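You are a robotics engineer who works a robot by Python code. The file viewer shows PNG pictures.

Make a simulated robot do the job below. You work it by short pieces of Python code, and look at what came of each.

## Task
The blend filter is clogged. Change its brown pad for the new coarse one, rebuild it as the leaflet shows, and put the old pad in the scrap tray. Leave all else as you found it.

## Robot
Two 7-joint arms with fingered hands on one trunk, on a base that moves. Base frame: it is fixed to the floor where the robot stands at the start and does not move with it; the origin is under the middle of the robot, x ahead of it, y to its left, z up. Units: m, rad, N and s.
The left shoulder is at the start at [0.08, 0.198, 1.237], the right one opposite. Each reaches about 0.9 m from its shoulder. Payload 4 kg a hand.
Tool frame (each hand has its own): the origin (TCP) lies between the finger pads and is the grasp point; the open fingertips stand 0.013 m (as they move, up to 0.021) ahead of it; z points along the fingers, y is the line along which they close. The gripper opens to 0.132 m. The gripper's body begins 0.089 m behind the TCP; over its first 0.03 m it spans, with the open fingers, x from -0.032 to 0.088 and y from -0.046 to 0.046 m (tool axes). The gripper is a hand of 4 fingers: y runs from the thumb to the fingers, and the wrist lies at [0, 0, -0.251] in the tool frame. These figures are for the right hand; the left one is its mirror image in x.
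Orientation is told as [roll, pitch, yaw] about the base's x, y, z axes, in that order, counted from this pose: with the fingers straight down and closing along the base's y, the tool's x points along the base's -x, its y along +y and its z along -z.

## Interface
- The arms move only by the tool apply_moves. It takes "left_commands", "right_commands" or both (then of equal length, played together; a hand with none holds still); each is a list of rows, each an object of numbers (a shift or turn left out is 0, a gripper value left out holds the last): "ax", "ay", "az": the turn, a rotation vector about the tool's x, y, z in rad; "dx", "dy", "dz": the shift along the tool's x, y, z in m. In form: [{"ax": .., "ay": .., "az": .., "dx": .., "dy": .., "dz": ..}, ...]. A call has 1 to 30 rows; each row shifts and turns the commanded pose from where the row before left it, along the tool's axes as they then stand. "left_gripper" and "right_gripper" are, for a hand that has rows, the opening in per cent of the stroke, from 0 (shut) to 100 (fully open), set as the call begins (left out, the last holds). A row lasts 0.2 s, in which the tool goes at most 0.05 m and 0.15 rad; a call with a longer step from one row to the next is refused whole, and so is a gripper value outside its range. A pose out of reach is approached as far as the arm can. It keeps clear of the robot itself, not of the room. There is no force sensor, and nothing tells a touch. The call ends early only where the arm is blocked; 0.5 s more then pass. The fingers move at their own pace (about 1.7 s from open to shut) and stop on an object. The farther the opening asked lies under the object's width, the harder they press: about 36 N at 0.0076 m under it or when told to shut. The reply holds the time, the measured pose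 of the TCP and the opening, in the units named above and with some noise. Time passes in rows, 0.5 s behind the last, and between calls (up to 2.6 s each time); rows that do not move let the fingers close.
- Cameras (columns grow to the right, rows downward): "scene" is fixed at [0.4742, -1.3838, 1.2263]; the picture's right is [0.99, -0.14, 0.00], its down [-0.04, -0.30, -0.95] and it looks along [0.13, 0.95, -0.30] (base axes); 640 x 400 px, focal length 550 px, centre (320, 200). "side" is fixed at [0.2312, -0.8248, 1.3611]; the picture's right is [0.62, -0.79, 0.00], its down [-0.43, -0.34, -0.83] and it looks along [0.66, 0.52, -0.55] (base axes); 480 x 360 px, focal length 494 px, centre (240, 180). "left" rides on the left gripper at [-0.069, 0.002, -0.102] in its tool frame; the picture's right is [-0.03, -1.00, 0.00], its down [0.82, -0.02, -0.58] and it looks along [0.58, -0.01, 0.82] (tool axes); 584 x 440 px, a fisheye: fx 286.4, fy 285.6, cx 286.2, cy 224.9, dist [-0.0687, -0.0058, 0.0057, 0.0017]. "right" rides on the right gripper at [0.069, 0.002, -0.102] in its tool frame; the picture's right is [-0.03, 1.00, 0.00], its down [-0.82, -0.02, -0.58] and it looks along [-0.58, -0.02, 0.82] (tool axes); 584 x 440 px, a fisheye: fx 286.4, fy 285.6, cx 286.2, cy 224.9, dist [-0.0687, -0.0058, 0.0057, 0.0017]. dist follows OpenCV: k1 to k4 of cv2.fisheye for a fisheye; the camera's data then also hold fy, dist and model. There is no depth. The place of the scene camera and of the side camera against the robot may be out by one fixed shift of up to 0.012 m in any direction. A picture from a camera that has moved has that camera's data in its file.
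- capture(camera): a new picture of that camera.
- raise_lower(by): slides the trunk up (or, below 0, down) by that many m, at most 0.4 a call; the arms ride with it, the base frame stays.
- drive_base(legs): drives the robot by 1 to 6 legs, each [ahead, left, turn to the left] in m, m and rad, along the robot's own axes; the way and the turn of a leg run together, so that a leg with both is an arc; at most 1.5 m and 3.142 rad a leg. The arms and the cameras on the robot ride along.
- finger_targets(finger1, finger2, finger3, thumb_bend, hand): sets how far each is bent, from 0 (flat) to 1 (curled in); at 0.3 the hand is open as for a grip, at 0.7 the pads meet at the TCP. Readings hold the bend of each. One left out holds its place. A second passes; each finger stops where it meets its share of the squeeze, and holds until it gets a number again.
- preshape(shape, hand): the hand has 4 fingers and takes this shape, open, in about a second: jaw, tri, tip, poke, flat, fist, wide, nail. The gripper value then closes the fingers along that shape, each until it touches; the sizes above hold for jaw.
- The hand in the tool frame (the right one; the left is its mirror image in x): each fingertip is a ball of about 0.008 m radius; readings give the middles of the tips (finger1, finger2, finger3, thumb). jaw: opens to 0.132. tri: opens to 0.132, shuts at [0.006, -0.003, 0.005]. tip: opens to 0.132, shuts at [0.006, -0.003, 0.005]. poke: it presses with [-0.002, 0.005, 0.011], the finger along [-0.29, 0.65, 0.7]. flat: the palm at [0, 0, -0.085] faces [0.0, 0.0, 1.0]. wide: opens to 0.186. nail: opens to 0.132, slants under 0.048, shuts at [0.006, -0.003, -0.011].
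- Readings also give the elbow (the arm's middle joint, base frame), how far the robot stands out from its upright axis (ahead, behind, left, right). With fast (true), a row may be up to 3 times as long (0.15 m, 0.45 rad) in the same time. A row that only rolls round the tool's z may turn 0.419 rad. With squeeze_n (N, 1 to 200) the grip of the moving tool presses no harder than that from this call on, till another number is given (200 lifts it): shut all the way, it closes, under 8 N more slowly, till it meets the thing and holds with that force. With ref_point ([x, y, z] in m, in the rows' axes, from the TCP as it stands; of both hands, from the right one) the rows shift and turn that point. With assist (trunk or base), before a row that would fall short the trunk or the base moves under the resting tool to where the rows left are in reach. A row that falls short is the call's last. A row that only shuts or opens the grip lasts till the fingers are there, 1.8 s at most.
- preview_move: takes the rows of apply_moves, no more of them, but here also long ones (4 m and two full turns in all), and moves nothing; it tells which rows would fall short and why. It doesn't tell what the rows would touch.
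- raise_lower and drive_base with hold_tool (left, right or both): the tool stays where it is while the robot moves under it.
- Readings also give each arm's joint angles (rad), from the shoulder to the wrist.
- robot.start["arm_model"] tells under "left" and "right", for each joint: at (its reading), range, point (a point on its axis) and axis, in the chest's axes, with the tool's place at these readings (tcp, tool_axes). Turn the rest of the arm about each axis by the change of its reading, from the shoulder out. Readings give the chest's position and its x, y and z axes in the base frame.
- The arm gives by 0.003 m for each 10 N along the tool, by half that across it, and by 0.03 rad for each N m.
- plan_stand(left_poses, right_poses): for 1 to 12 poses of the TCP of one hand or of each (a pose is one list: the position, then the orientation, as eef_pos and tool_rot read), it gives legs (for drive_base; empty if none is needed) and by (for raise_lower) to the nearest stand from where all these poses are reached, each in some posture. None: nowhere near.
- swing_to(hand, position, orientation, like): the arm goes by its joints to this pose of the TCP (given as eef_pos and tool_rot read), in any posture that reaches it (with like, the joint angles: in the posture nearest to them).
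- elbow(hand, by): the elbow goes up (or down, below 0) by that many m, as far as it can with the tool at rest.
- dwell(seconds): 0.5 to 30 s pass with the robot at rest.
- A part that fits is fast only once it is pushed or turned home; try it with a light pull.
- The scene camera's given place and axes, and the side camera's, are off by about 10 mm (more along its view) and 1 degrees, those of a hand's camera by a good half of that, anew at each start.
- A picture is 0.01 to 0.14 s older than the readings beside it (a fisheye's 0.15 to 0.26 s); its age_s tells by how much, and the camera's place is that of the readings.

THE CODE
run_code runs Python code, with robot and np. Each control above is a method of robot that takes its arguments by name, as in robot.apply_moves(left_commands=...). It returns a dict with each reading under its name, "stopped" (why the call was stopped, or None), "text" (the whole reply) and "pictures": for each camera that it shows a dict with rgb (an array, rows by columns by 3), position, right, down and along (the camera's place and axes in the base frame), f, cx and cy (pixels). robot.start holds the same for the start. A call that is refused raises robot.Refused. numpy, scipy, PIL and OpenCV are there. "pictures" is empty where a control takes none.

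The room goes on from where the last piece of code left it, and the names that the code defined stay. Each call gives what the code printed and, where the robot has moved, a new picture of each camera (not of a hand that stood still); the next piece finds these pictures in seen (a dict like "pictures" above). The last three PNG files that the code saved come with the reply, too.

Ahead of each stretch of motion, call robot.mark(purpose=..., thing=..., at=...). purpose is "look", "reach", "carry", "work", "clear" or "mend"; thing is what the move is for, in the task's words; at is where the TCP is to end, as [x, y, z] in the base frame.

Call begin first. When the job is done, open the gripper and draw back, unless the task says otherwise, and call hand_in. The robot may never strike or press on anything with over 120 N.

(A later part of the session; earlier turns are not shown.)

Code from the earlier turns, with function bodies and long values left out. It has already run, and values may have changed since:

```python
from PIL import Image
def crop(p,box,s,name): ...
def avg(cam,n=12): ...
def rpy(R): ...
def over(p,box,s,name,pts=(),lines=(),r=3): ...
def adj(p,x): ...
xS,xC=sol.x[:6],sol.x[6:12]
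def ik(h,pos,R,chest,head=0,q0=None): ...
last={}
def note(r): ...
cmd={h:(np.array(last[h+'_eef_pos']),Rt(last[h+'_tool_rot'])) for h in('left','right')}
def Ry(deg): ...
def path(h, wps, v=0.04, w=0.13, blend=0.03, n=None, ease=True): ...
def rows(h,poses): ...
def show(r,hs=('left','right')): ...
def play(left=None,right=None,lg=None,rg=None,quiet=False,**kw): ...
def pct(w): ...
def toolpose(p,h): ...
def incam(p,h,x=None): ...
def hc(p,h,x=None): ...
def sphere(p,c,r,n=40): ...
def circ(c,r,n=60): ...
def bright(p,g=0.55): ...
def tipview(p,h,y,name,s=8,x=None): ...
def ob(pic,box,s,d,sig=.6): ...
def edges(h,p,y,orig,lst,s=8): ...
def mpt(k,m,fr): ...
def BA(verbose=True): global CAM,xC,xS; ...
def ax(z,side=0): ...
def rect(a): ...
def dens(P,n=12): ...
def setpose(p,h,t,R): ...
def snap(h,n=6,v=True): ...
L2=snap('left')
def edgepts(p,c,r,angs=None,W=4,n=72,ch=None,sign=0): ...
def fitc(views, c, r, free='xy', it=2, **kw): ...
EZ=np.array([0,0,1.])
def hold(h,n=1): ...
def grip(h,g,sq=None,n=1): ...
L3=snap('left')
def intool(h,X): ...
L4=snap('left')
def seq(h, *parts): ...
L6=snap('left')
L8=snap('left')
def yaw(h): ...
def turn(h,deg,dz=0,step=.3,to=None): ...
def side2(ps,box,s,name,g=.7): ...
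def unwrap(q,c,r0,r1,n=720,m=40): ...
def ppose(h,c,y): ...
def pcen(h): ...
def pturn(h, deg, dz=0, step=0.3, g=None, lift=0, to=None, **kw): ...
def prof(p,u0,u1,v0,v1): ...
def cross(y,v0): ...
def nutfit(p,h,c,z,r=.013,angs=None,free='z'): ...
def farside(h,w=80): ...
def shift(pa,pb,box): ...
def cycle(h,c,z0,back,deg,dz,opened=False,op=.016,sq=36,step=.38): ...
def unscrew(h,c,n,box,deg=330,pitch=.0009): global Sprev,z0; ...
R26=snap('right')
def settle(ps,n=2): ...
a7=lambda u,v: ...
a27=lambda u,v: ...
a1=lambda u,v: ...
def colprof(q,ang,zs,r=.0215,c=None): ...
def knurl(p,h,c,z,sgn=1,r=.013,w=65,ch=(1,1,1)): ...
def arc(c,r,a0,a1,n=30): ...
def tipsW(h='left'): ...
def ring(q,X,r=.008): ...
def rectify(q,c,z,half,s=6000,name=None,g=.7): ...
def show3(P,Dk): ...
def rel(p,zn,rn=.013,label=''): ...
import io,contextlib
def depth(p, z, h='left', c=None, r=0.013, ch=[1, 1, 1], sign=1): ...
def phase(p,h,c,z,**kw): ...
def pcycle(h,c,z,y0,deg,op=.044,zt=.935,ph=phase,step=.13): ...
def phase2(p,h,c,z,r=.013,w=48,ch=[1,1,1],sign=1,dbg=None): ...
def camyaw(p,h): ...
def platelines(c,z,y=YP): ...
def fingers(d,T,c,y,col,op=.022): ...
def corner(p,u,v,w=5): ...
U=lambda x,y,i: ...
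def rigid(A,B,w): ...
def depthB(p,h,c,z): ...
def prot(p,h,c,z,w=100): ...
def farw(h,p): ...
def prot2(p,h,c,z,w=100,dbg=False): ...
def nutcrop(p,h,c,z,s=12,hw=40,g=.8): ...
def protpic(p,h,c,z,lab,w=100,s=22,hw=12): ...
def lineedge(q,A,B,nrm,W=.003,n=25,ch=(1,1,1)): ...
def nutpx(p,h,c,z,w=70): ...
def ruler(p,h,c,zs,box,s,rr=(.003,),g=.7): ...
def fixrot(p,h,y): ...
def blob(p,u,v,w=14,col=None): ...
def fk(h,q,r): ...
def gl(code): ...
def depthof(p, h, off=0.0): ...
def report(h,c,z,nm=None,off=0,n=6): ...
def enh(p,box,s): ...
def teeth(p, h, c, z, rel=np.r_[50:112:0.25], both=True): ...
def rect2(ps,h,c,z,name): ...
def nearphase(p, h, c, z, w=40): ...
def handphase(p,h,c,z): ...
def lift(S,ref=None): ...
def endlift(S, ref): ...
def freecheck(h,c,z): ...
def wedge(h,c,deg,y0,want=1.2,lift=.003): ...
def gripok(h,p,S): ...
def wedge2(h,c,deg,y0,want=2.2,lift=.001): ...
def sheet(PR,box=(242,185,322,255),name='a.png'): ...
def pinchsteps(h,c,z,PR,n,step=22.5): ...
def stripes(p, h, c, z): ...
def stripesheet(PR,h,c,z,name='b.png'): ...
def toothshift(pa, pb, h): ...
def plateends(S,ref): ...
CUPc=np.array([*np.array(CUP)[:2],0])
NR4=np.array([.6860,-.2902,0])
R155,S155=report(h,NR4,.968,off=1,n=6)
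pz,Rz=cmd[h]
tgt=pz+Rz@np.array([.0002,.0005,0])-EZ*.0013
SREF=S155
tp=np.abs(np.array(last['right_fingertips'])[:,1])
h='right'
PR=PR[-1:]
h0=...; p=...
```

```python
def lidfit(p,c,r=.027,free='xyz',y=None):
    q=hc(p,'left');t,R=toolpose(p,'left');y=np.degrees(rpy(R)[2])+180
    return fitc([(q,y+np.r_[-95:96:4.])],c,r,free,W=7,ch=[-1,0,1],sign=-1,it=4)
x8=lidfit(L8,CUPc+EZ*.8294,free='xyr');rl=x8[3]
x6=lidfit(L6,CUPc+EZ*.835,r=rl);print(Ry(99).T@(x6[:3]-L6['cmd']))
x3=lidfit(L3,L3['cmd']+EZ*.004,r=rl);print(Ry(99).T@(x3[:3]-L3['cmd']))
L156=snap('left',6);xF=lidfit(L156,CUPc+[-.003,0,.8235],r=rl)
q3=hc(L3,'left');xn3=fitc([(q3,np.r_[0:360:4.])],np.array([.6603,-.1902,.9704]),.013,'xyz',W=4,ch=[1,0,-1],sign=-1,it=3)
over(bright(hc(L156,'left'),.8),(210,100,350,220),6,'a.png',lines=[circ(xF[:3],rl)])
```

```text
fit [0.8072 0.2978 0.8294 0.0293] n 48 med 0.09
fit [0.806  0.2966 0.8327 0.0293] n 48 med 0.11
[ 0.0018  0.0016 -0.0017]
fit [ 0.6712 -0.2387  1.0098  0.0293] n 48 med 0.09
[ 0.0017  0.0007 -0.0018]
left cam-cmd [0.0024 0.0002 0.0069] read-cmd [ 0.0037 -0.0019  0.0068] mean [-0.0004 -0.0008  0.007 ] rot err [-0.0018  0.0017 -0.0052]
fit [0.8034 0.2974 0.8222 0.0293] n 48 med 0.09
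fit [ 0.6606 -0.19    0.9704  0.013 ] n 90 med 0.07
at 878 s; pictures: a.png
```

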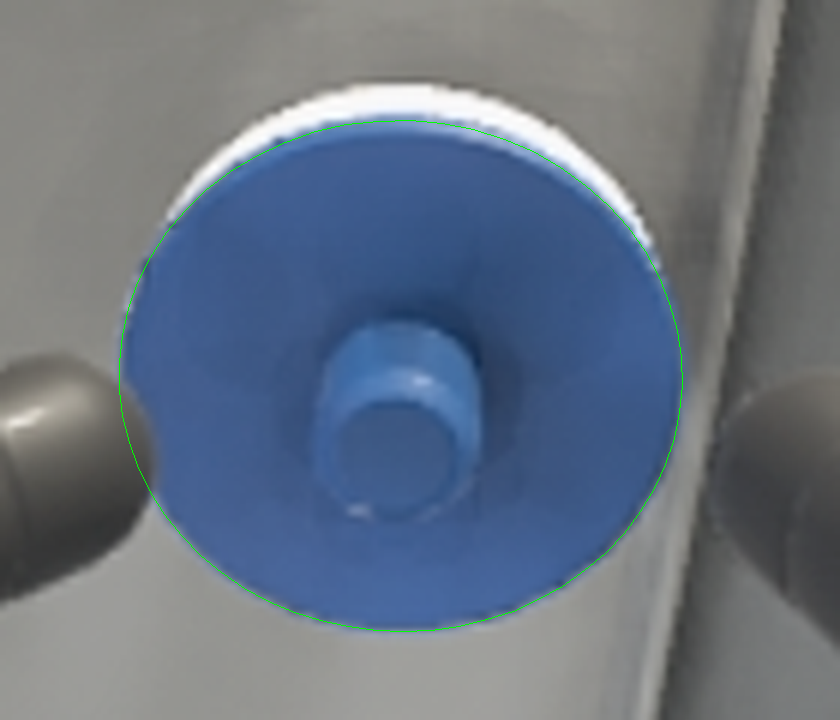

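```python
import inspect
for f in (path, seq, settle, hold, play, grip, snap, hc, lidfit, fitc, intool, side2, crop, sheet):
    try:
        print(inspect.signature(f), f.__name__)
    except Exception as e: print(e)
print({h:(np.round(cmd[h][0],4), yaw(h)) for h in cmd})
print([k for k in last.keys()])
print(last['text'][:3000])
```

```text
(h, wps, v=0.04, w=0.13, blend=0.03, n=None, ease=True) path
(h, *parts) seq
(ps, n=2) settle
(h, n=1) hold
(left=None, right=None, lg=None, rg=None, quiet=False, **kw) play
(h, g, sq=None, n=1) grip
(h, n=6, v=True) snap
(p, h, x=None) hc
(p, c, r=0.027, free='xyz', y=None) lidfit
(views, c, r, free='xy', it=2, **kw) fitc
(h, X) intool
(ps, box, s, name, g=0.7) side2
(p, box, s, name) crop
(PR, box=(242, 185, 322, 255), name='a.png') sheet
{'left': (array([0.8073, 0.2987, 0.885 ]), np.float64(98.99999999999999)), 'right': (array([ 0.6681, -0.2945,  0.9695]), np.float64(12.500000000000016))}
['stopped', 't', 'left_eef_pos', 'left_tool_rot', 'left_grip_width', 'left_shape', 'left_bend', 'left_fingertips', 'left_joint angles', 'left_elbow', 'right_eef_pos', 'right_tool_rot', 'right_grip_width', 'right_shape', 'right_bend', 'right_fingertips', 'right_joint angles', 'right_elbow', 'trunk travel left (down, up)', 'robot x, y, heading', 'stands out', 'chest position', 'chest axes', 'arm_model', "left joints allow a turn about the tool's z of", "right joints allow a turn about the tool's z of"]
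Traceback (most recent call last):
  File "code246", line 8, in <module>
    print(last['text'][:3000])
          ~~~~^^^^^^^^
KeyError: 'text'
at 878 s; pictures: none, as the robot has not moved
```

```python
p,R=cmd['right']
robot.mark(purpose='clear',thing='right brass nut',at=[0.668,-0.2945,0.975])
r=play(right=[(p,R),(p+EZ*0.001,R),(p+EZ*0.003,R),(p+EZ*0.005,R)],rg=pct(0.033))
print(r['right_fingertips'],r['right_grip_width'])
S=adj(avg('side'),xS)
PR=avg('right',6)
side2([PR],(150,100,430,360),4,'a.png')
```

```text
t 879.8 stopped None chest [0.2113, -0.0361, 1.3521]
  right [0.6661, -0.2942, 0.9765] [0.003, -0.001, 0.215] w 0.0329 cmd [ 0.6681 -0.2945  0.9745] q [0.29, -0.524, 1.456, 1.066, 2.032, 2.656, 0.056]
[[0.0183, 0.0244, 0.0046], [-0.0179, 0.0251, 0.0054], [-0.0181, -0.025, 0.0052], [0.0174, -0.0231, 0.0052]] 0.0329
at 880 s; pictures: scene, right, side, a.png
```

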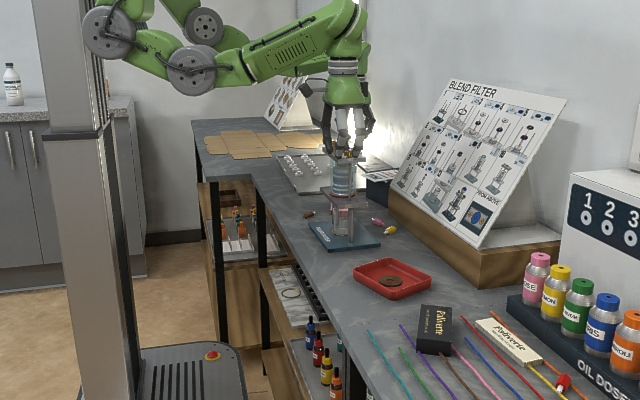

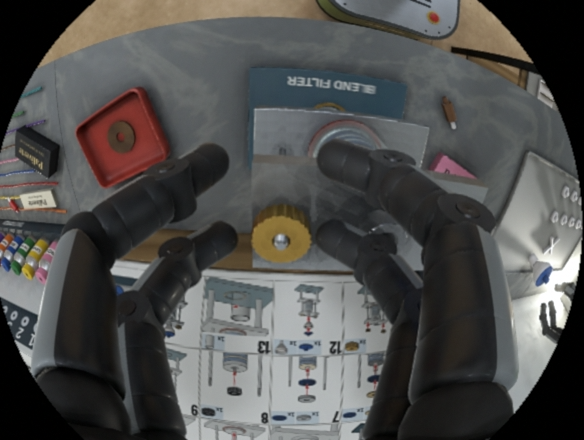

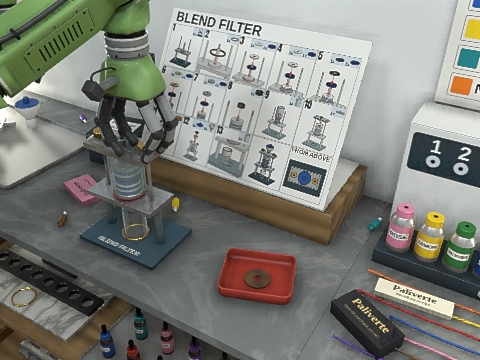

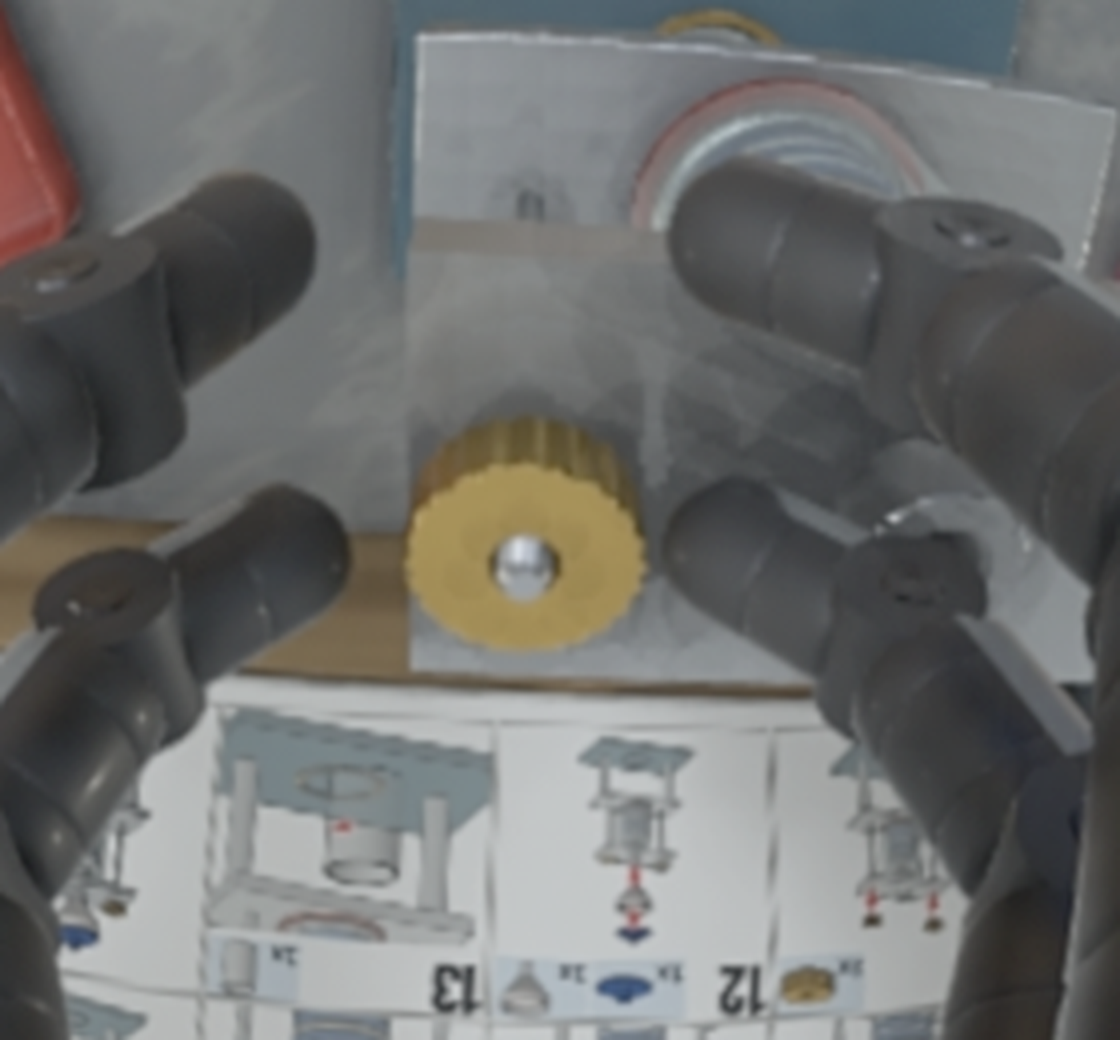

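```python
LF=snap('left',8)
xF2=lidfit(LF,xF[:3],r=rl)
print(xF,xF2)
print(shift(SREF,S,(80,215,195,275)))
side2([LF],(150,60,430,360),3.5,'a.png')
Image.fromarray(L6['rgb']).save('b.png')
Image.fromarray(L3['rgb']).save('c.png')
print(L6.get('cmd'),L3.get('cmd'))
```

```text
left cam-cmd [ 0.0022 -0.0001  0.0068] read-cmd [ 0.0035 -0.0023  0.0066] mean [ 0.0001 -0.0008  0.0069] rot err [-0.0012  0.002  -0.0052]
fit [0.803  0.2978 0.822  0.0293] n 48 med 0.1
[0.8034 0.2974 0.8222 0.0293] [0.803  0.2978 0.822  0.0293]
[-0.0319 -0.006 ]
[0.8073 0.2987 0.831 ] [ 0.6716 -0.2369  1.008 ]
at 880 s; pictures: a.png, b.png, c.png
```

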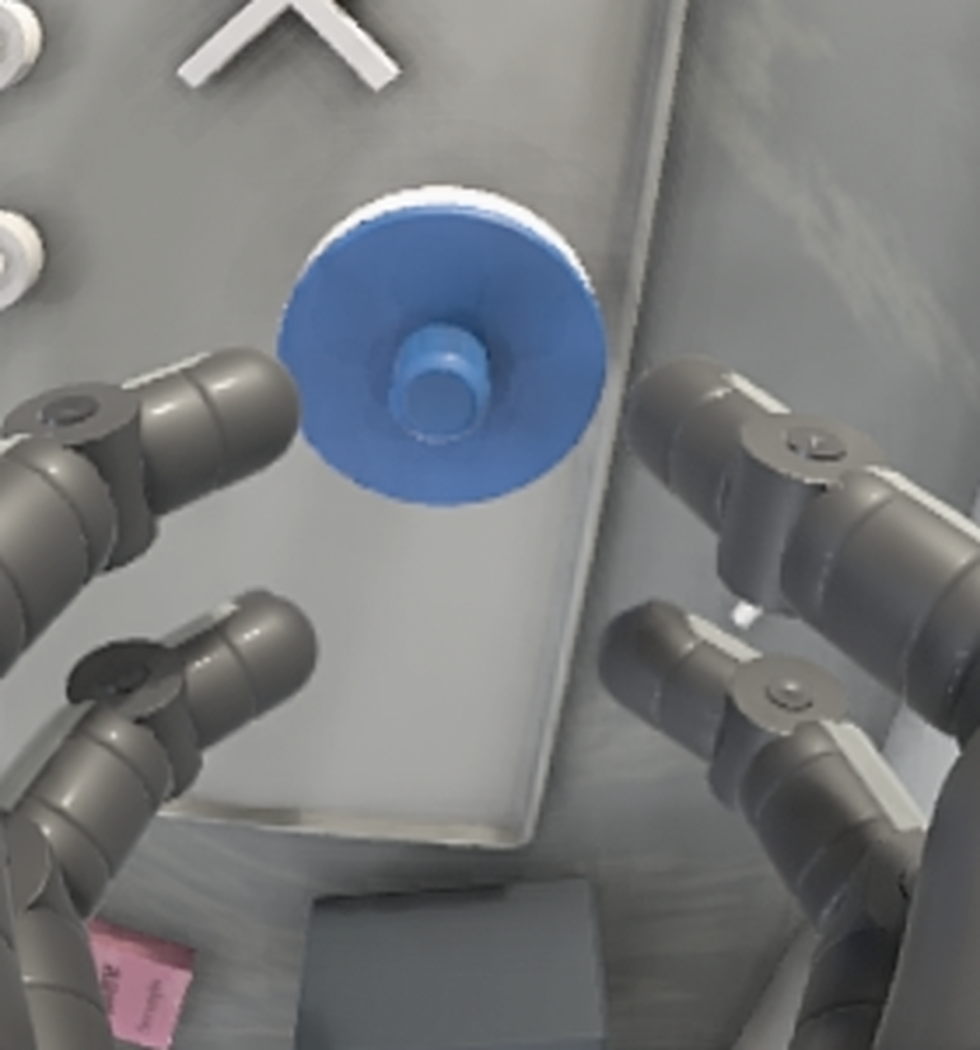

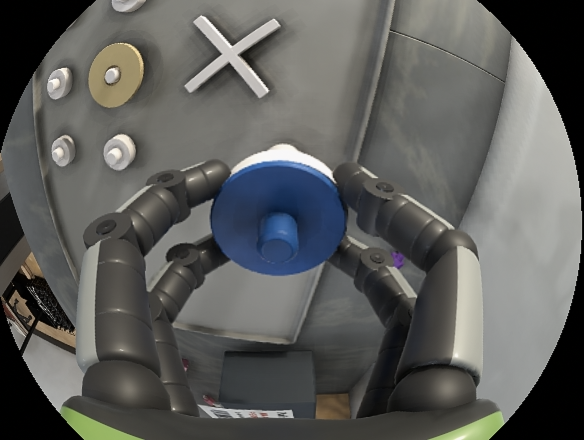

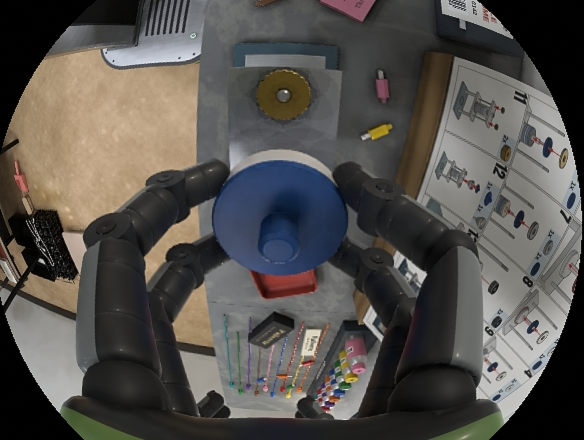

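```python
RL=cmd['left'][1]
G=np.array(xF2[:3])*.5+np.array(xF[:3])*.5-RL@np.array([0.0017,0.001,-0.0018]);print(G)
p,R=cmd['right']
pr=path('right',[(p+EZ*0.04,R),((0.695,-0.385,1.015),Ry(70)),((0.705,-0.42,0.99),Ry(100))],v=0.025,w=0.13,blend=0.015)
pl=seq('left',([(G+EZ*0.035,RL)],dict(v=0.01,n=5)),([(G,RL)],dict(v=0.007)))
print(len(pr),len(pl))
pv=robot.preview_move(right_commands=rows('right',pr));print(pv['text'][:400])
robot.mark(purpose='reach',thing='funnel with its lid (right hand draws back)',at=[float(x) for x in G])
r=play(left=settle(pl,1),right=settle(pr,1),lg=pct(0.074))
L160=snap('left',8)
x=lidfit(L160,xF[:3],r=rl);print(intool('left',x))
side2([L160,L3],(170,110,400,320),3.5,'a.png')
```

```text
[0.804  0.2994 0.8203]
15 12
every row is in reach
right fingertips at the last pose, as now bent (base frame): [[0.684, -0.442, 0.987], [0.677, -0.407, 0.987], [0.726, -0.398, 0.987], [0.731, -0.434, 0.987]]
t 883.3 stopped None chest [0.2118, -0.037, 1.348]
  left [0.8063, 0.2964, 0.8274] [0.001, 0.001, 1.724] w 0.0734 cmd [0.804  0.2994 0.8203] q [0.14, 0.667, 0.106, 0.778, 2.541, 1.883, -0.688]
  right [0.7049, -0.4209, 0.991] [-0.005, -0.003, 1.741] w 0.033 cmd [ 0.705 -0.42   0.99 ] q [0.56, -0.19, 1.511, 0.586, 2.203, 2.45, -1.576]
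left cam-cmd [ 0.0015 -0.0012  0.0071] read-cmd [ 0.0023 -0.003   0.0071] mean [ 0.0006 -0.001   0.007 ] rot err [-0.0011  0.0015 -0.0059]
fit [0.8037 0.2982 0.8226 0.0293] n 48 med 0.07
[ 0.0012  0.0005 -0.0023]
at 883 s; pictures: scene, right, left, side, a.png
```

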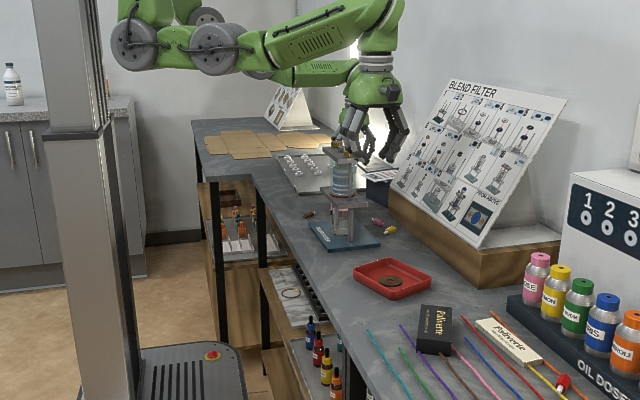

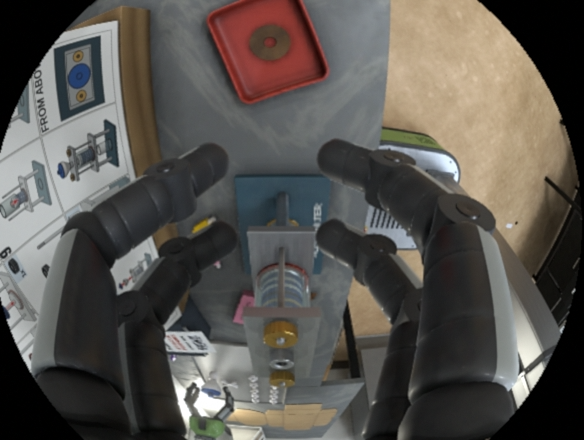

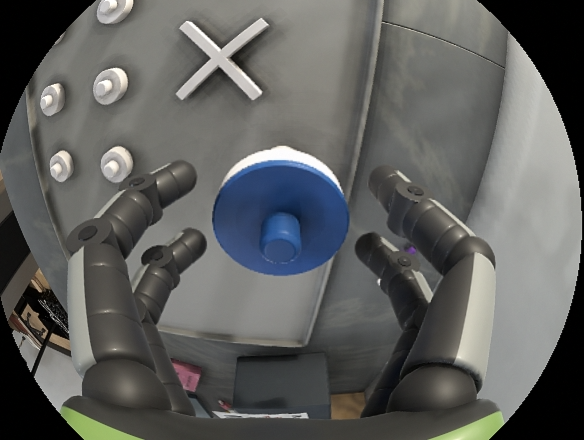

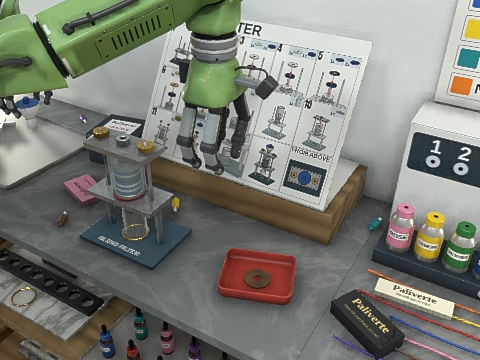

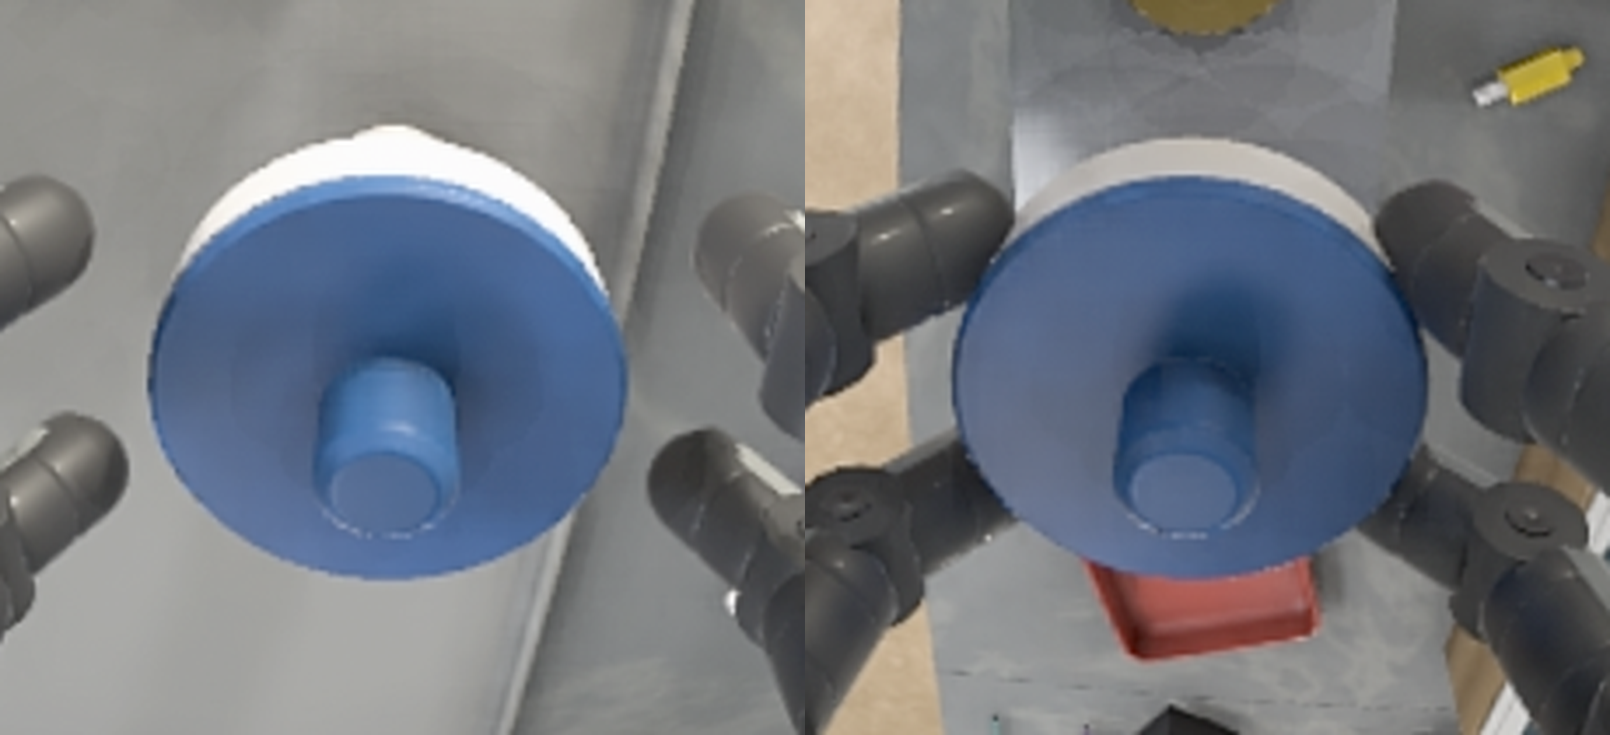

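```python
robot.mark(purpose='reach',thing='funnel with its lid',at=[float(x) for x in G])
r=grip('left',0,10)
L161=snap('left',8)
x=lidfit(L161,xF[:3],r=rl);print(intool('left',x))
side2([L161,L3],(170,110,400,320),3.5,'a.png')
```

```text
t 885.0 stopped None chest [0.2119, -0.0369, 1.348]
  left [0.8064, 0.2965, 0.8272] [0.001, 0.001, 1.724] w 0.0414 cmd [0.804  0.2994 0.8203] q [0.14, 0.667, 0.106, 0.777, 2.541, 1.881, -0.688]
  tips [[-0.0185, 0.0302, 0.0045], [0.0178, 0.0298, 0.0046], [0.0184, -0.0271, 0.0055], [-0.018, -0.0287, 0.0043]] bend [0.57, 0.57, 0.58, 0.58]
left cam-cmd [ 0.0015 -0.0011  0.0068] read-cmd [ 0.0024 -0.0029  0.0069] mean [ 0.0011 -0.0011  0.007 ] rot err [-0.001   0.0016 -0.0059]
fit [0.8033 0.2979 0.8224 0.0293] n 48 med 0.09
[ 0.0014  0.0009 -0.0021]
at 885 s; pictures: scene, left, side, a.png
```

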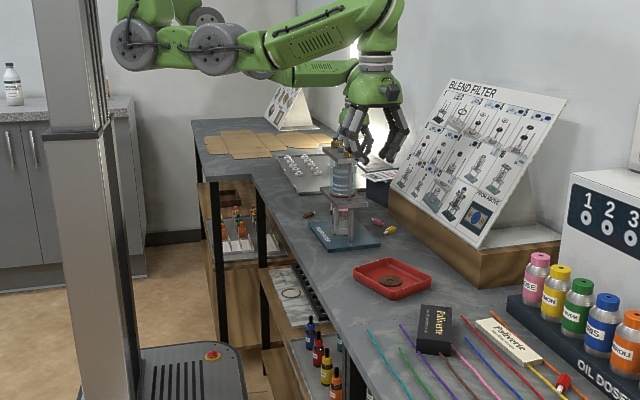

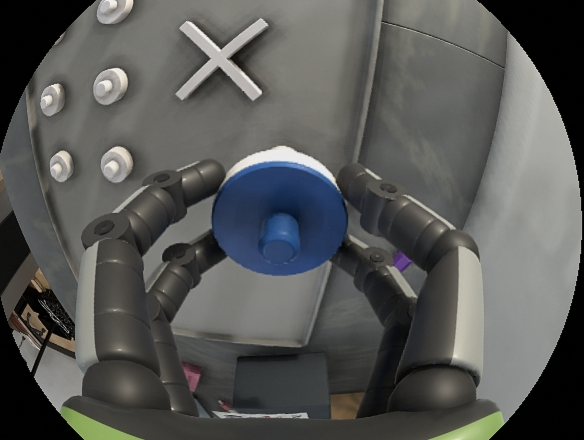

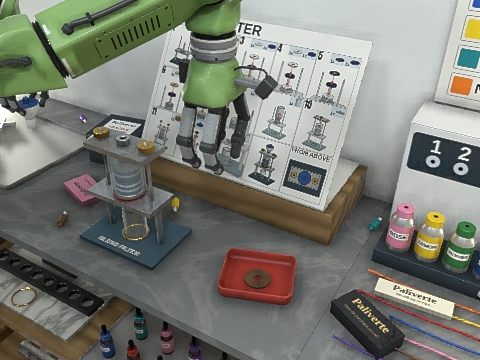

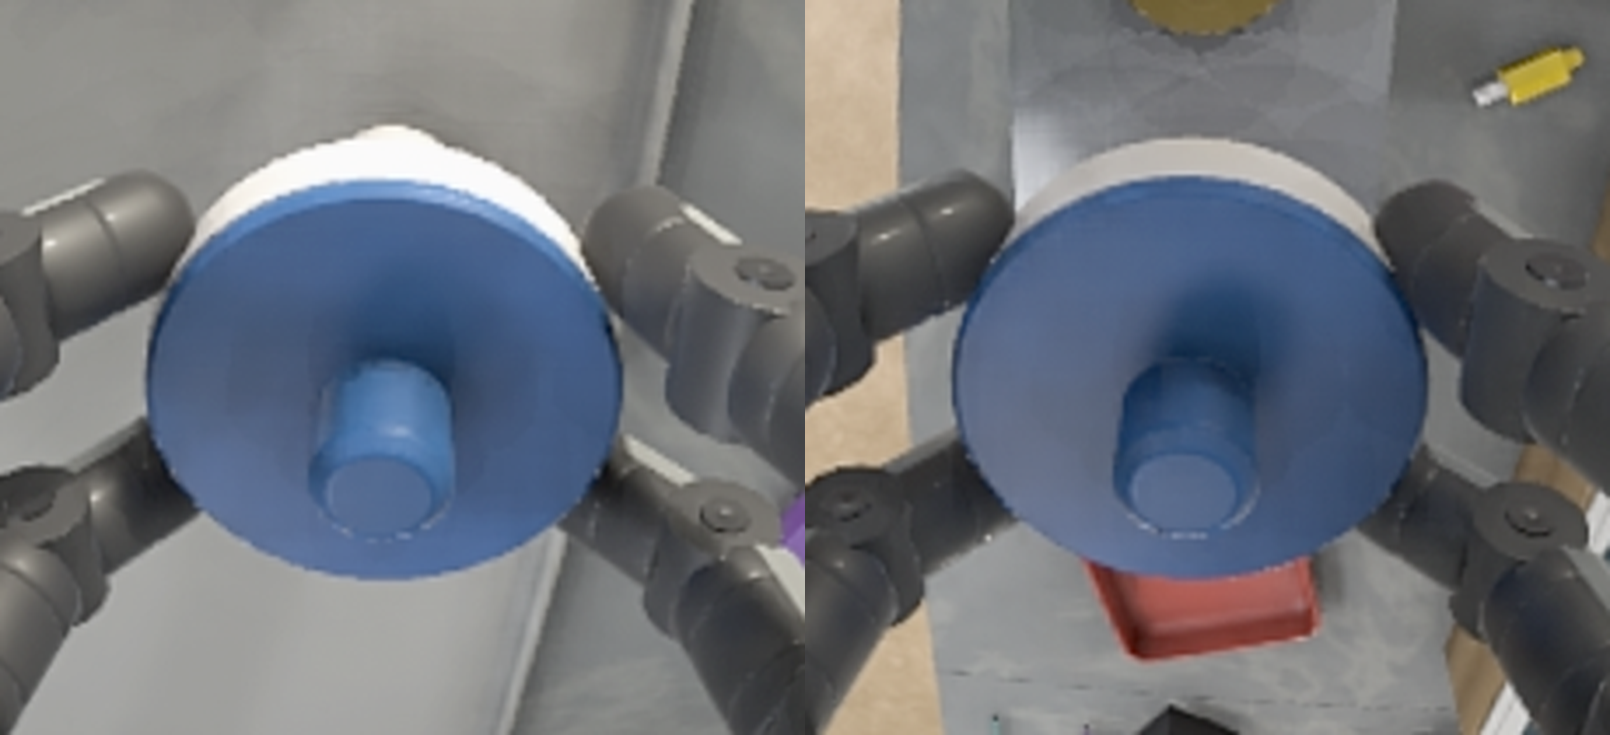

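```python
print(L4.get('cmd'),L2.get('cmd'))
side2([L4,L3],(200,40,380,290),4,'a.png')
R161=snap('right',8)
side2([R161],(225,280,345,400),8,'b.png')
H=np.array([0.681,-0.2412,0])-RL@np.array([0.0014,0.0009,0]);H[2]=1.06
pl=seq('left',([(G+EZ*0.05,RL)],dict(v=0.01,ease=False,n=6)),([(G+EZ*0.12,RL),((0.76,0.16,1.06),RL),(H+[0,0.06,0.01],RL),(H,RL)],dict(v=0.042,blend=0.05)))
print(len(pl),H)
pv=robot.preview_move(left_commands=rows('left',pl));print(pv['text'][:600])
print(np.round([p for p,_ in pl],3))
```

```text
[ 0.6716 -0.2369  1.06  ] [ 0.6691 -0.2387  1.06  ]
right cam-cmd [ 0.0002 -0.0012 -0.0002] read-cmd [ 0.0001 -0.0006  0.001 ] mean [-0.0005  0.      0.0015] rot err [ 0.0035 -0.004  -0.0069]
24 [ 0.6817 -0.2397  1.06  ]
every row is in reach
left fingertips at the last pose, as now bent (base frame): [[0.647, -0.228, 1.061], [0.653, -0.263, 1.061], [0.71, -0.254, 1.061], [0.706, -0.219, 1.061]]
[[ 0.804  0.299  0.829]
 [ 0.804  0.299  0.837]
 [ 0.804  0.299  0.845]
 [ 0.804  0.299  0.854]
 [ 0.804  0.299  0.862]
 [ 0.804  0.299  0.87 ]
 [ 0.804  0.299  0.888]
 [ 0.803  0.297  0.922]
 [ 0.797  0.279  0.956]
 [ 0.789  0.251  0.982]
 [ 0.779  0.221  1.007]
 [ 0.77   0.192  1.032]
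 [ 0.761  0.159  1.052]
 [ 0.751  0.121  1.061]
 [ 0.742  0.083  1.062]
 [ 0.733  0.044  1.063]
 [ 0.724  0.005  1.065]
 [ 0.715 -0.033  1.066]
 [ 0.706 -0.072  1.067]
 [ 0.698 -0.111  1.068]
 [ 0.689 -0.149  1.069]
 [ 0.683 -0.189  1.068]
 [ 0.682 -0.222  1.063]
 [ 0.682 -0.24   1.06 ]]
at 885 s; pictures: scene, side, a.png, b.png
```

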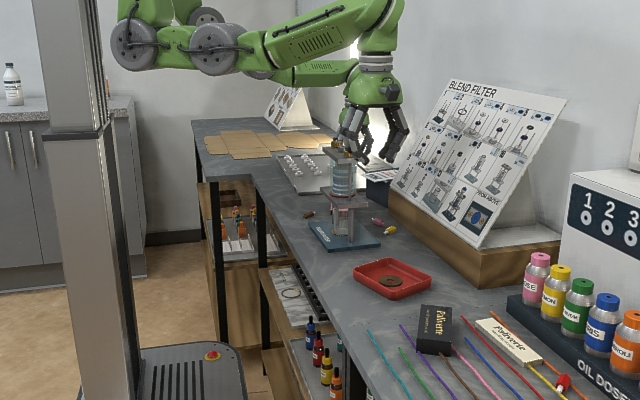

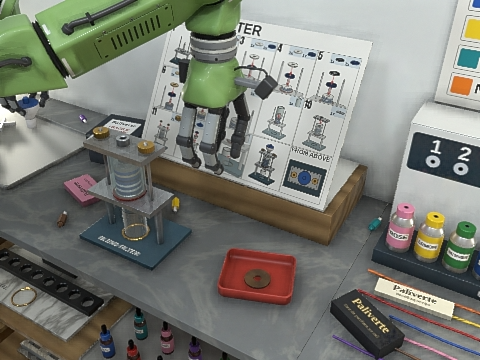

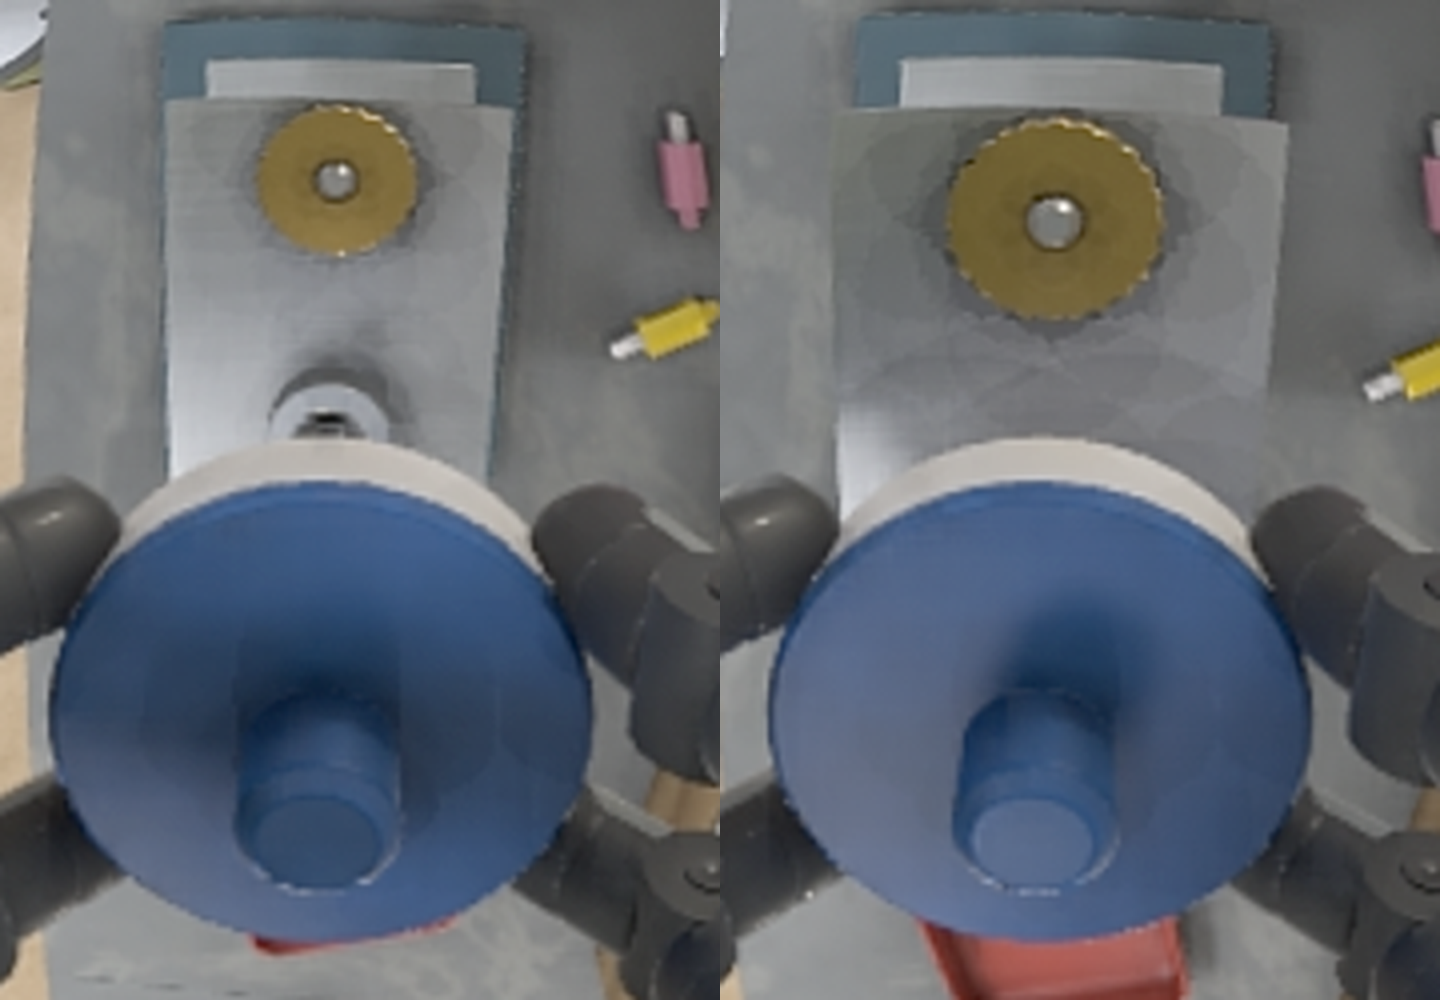

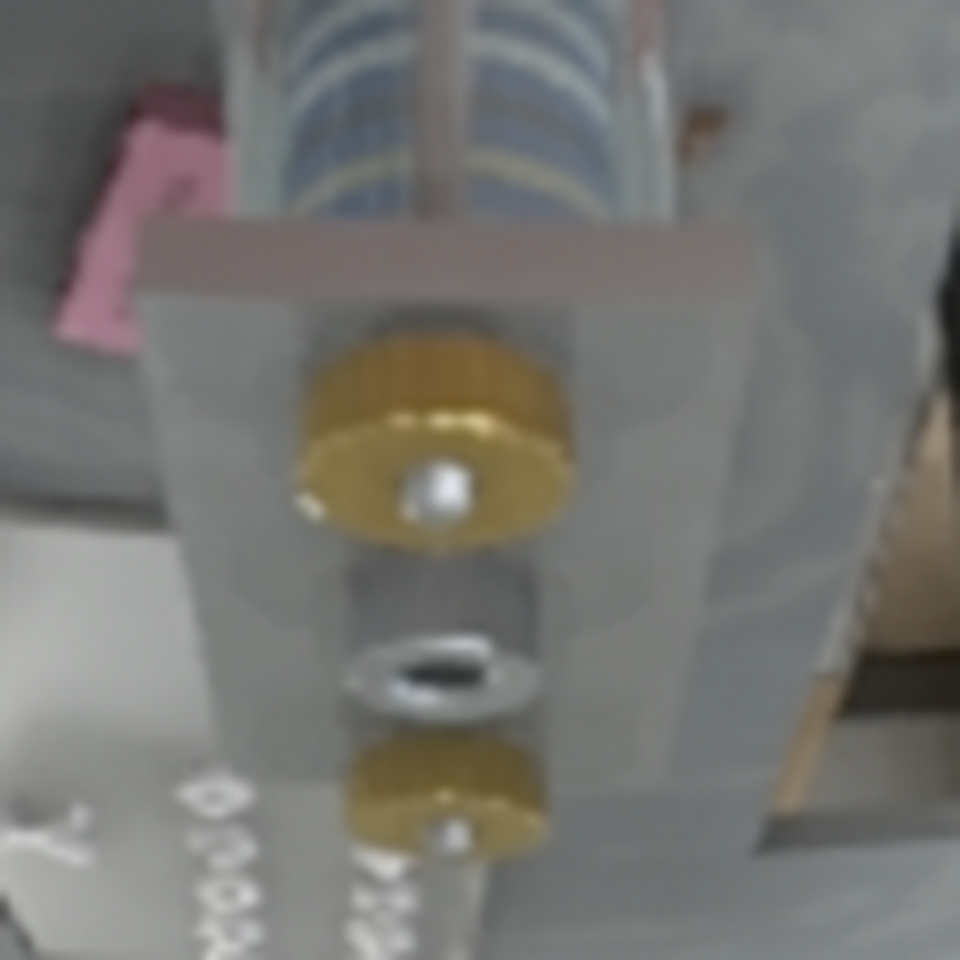

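```python
H[2]=1.053
pl=seq('left',([(G+EZ*0.05,RL)],dict(v=0.01,ease=False,n=6)),([(G+EZ*0.12,RL),((0.76,0.16,1.06),RL),(H+[0,0.06,0.012],RL),(H,RL)],dict(v=0.04,blend=0.05)))
robot.mark(purpose='carry',thing='funnel with its lid',at=[float(x) for x in H])
r=play(left=settle(pl,2))
L162=snap('left',8)
x=lidfit(L162,cmd['left'][0]+RL@np.array([0.0014,0.0009,-0.002]),r=rl);print(intool('left',x))
side2([L162,L4],(200,40,380,290),4,'a.png')
R162=snap('right',8)
side2([R162],(215,310,355,440),8,'b.png')
S162=adj(avg('side'),xS)
side2([S162],(70,60,190,180),8,'c.png')
```

```text
t 891.2 stopped None chest [0.2108, -0.0389, 1.3486]
  left [0.679, -0.2407, 1.0581] [0.001, 0.001, 1.724] w 0.0414 cmd [ 0.6817 -0.2397  1.053 ] q [-0.88, 0.752, 0.524, 0.745, 1.979, 2.716, -0.23]
left cam-cmd [-0.0019 -0.0003  0.0074] read-cmd [-0.0027 -0.001   0.0051] mean [ 0.0011 -0.0011  0.0069] rot err [-0.0009  0.0016 -0.0046]
fit [ 0.6806 -0.2397  1.056   0.0293] n 48 med 0.11
[-0.0001  0.0011 -0.003 ]
right cam-cmd [ 0.0002 -0.0028 -0.0002] read-cmd [-0.0005 -0.0012  0.0005] mean [-0.0006 -0.0001  0.0013] rot err [ 0.0054 -0.005  -0.0065]
at 891 s; pictures: scene, left, side, a.png, b.png, c.png
```

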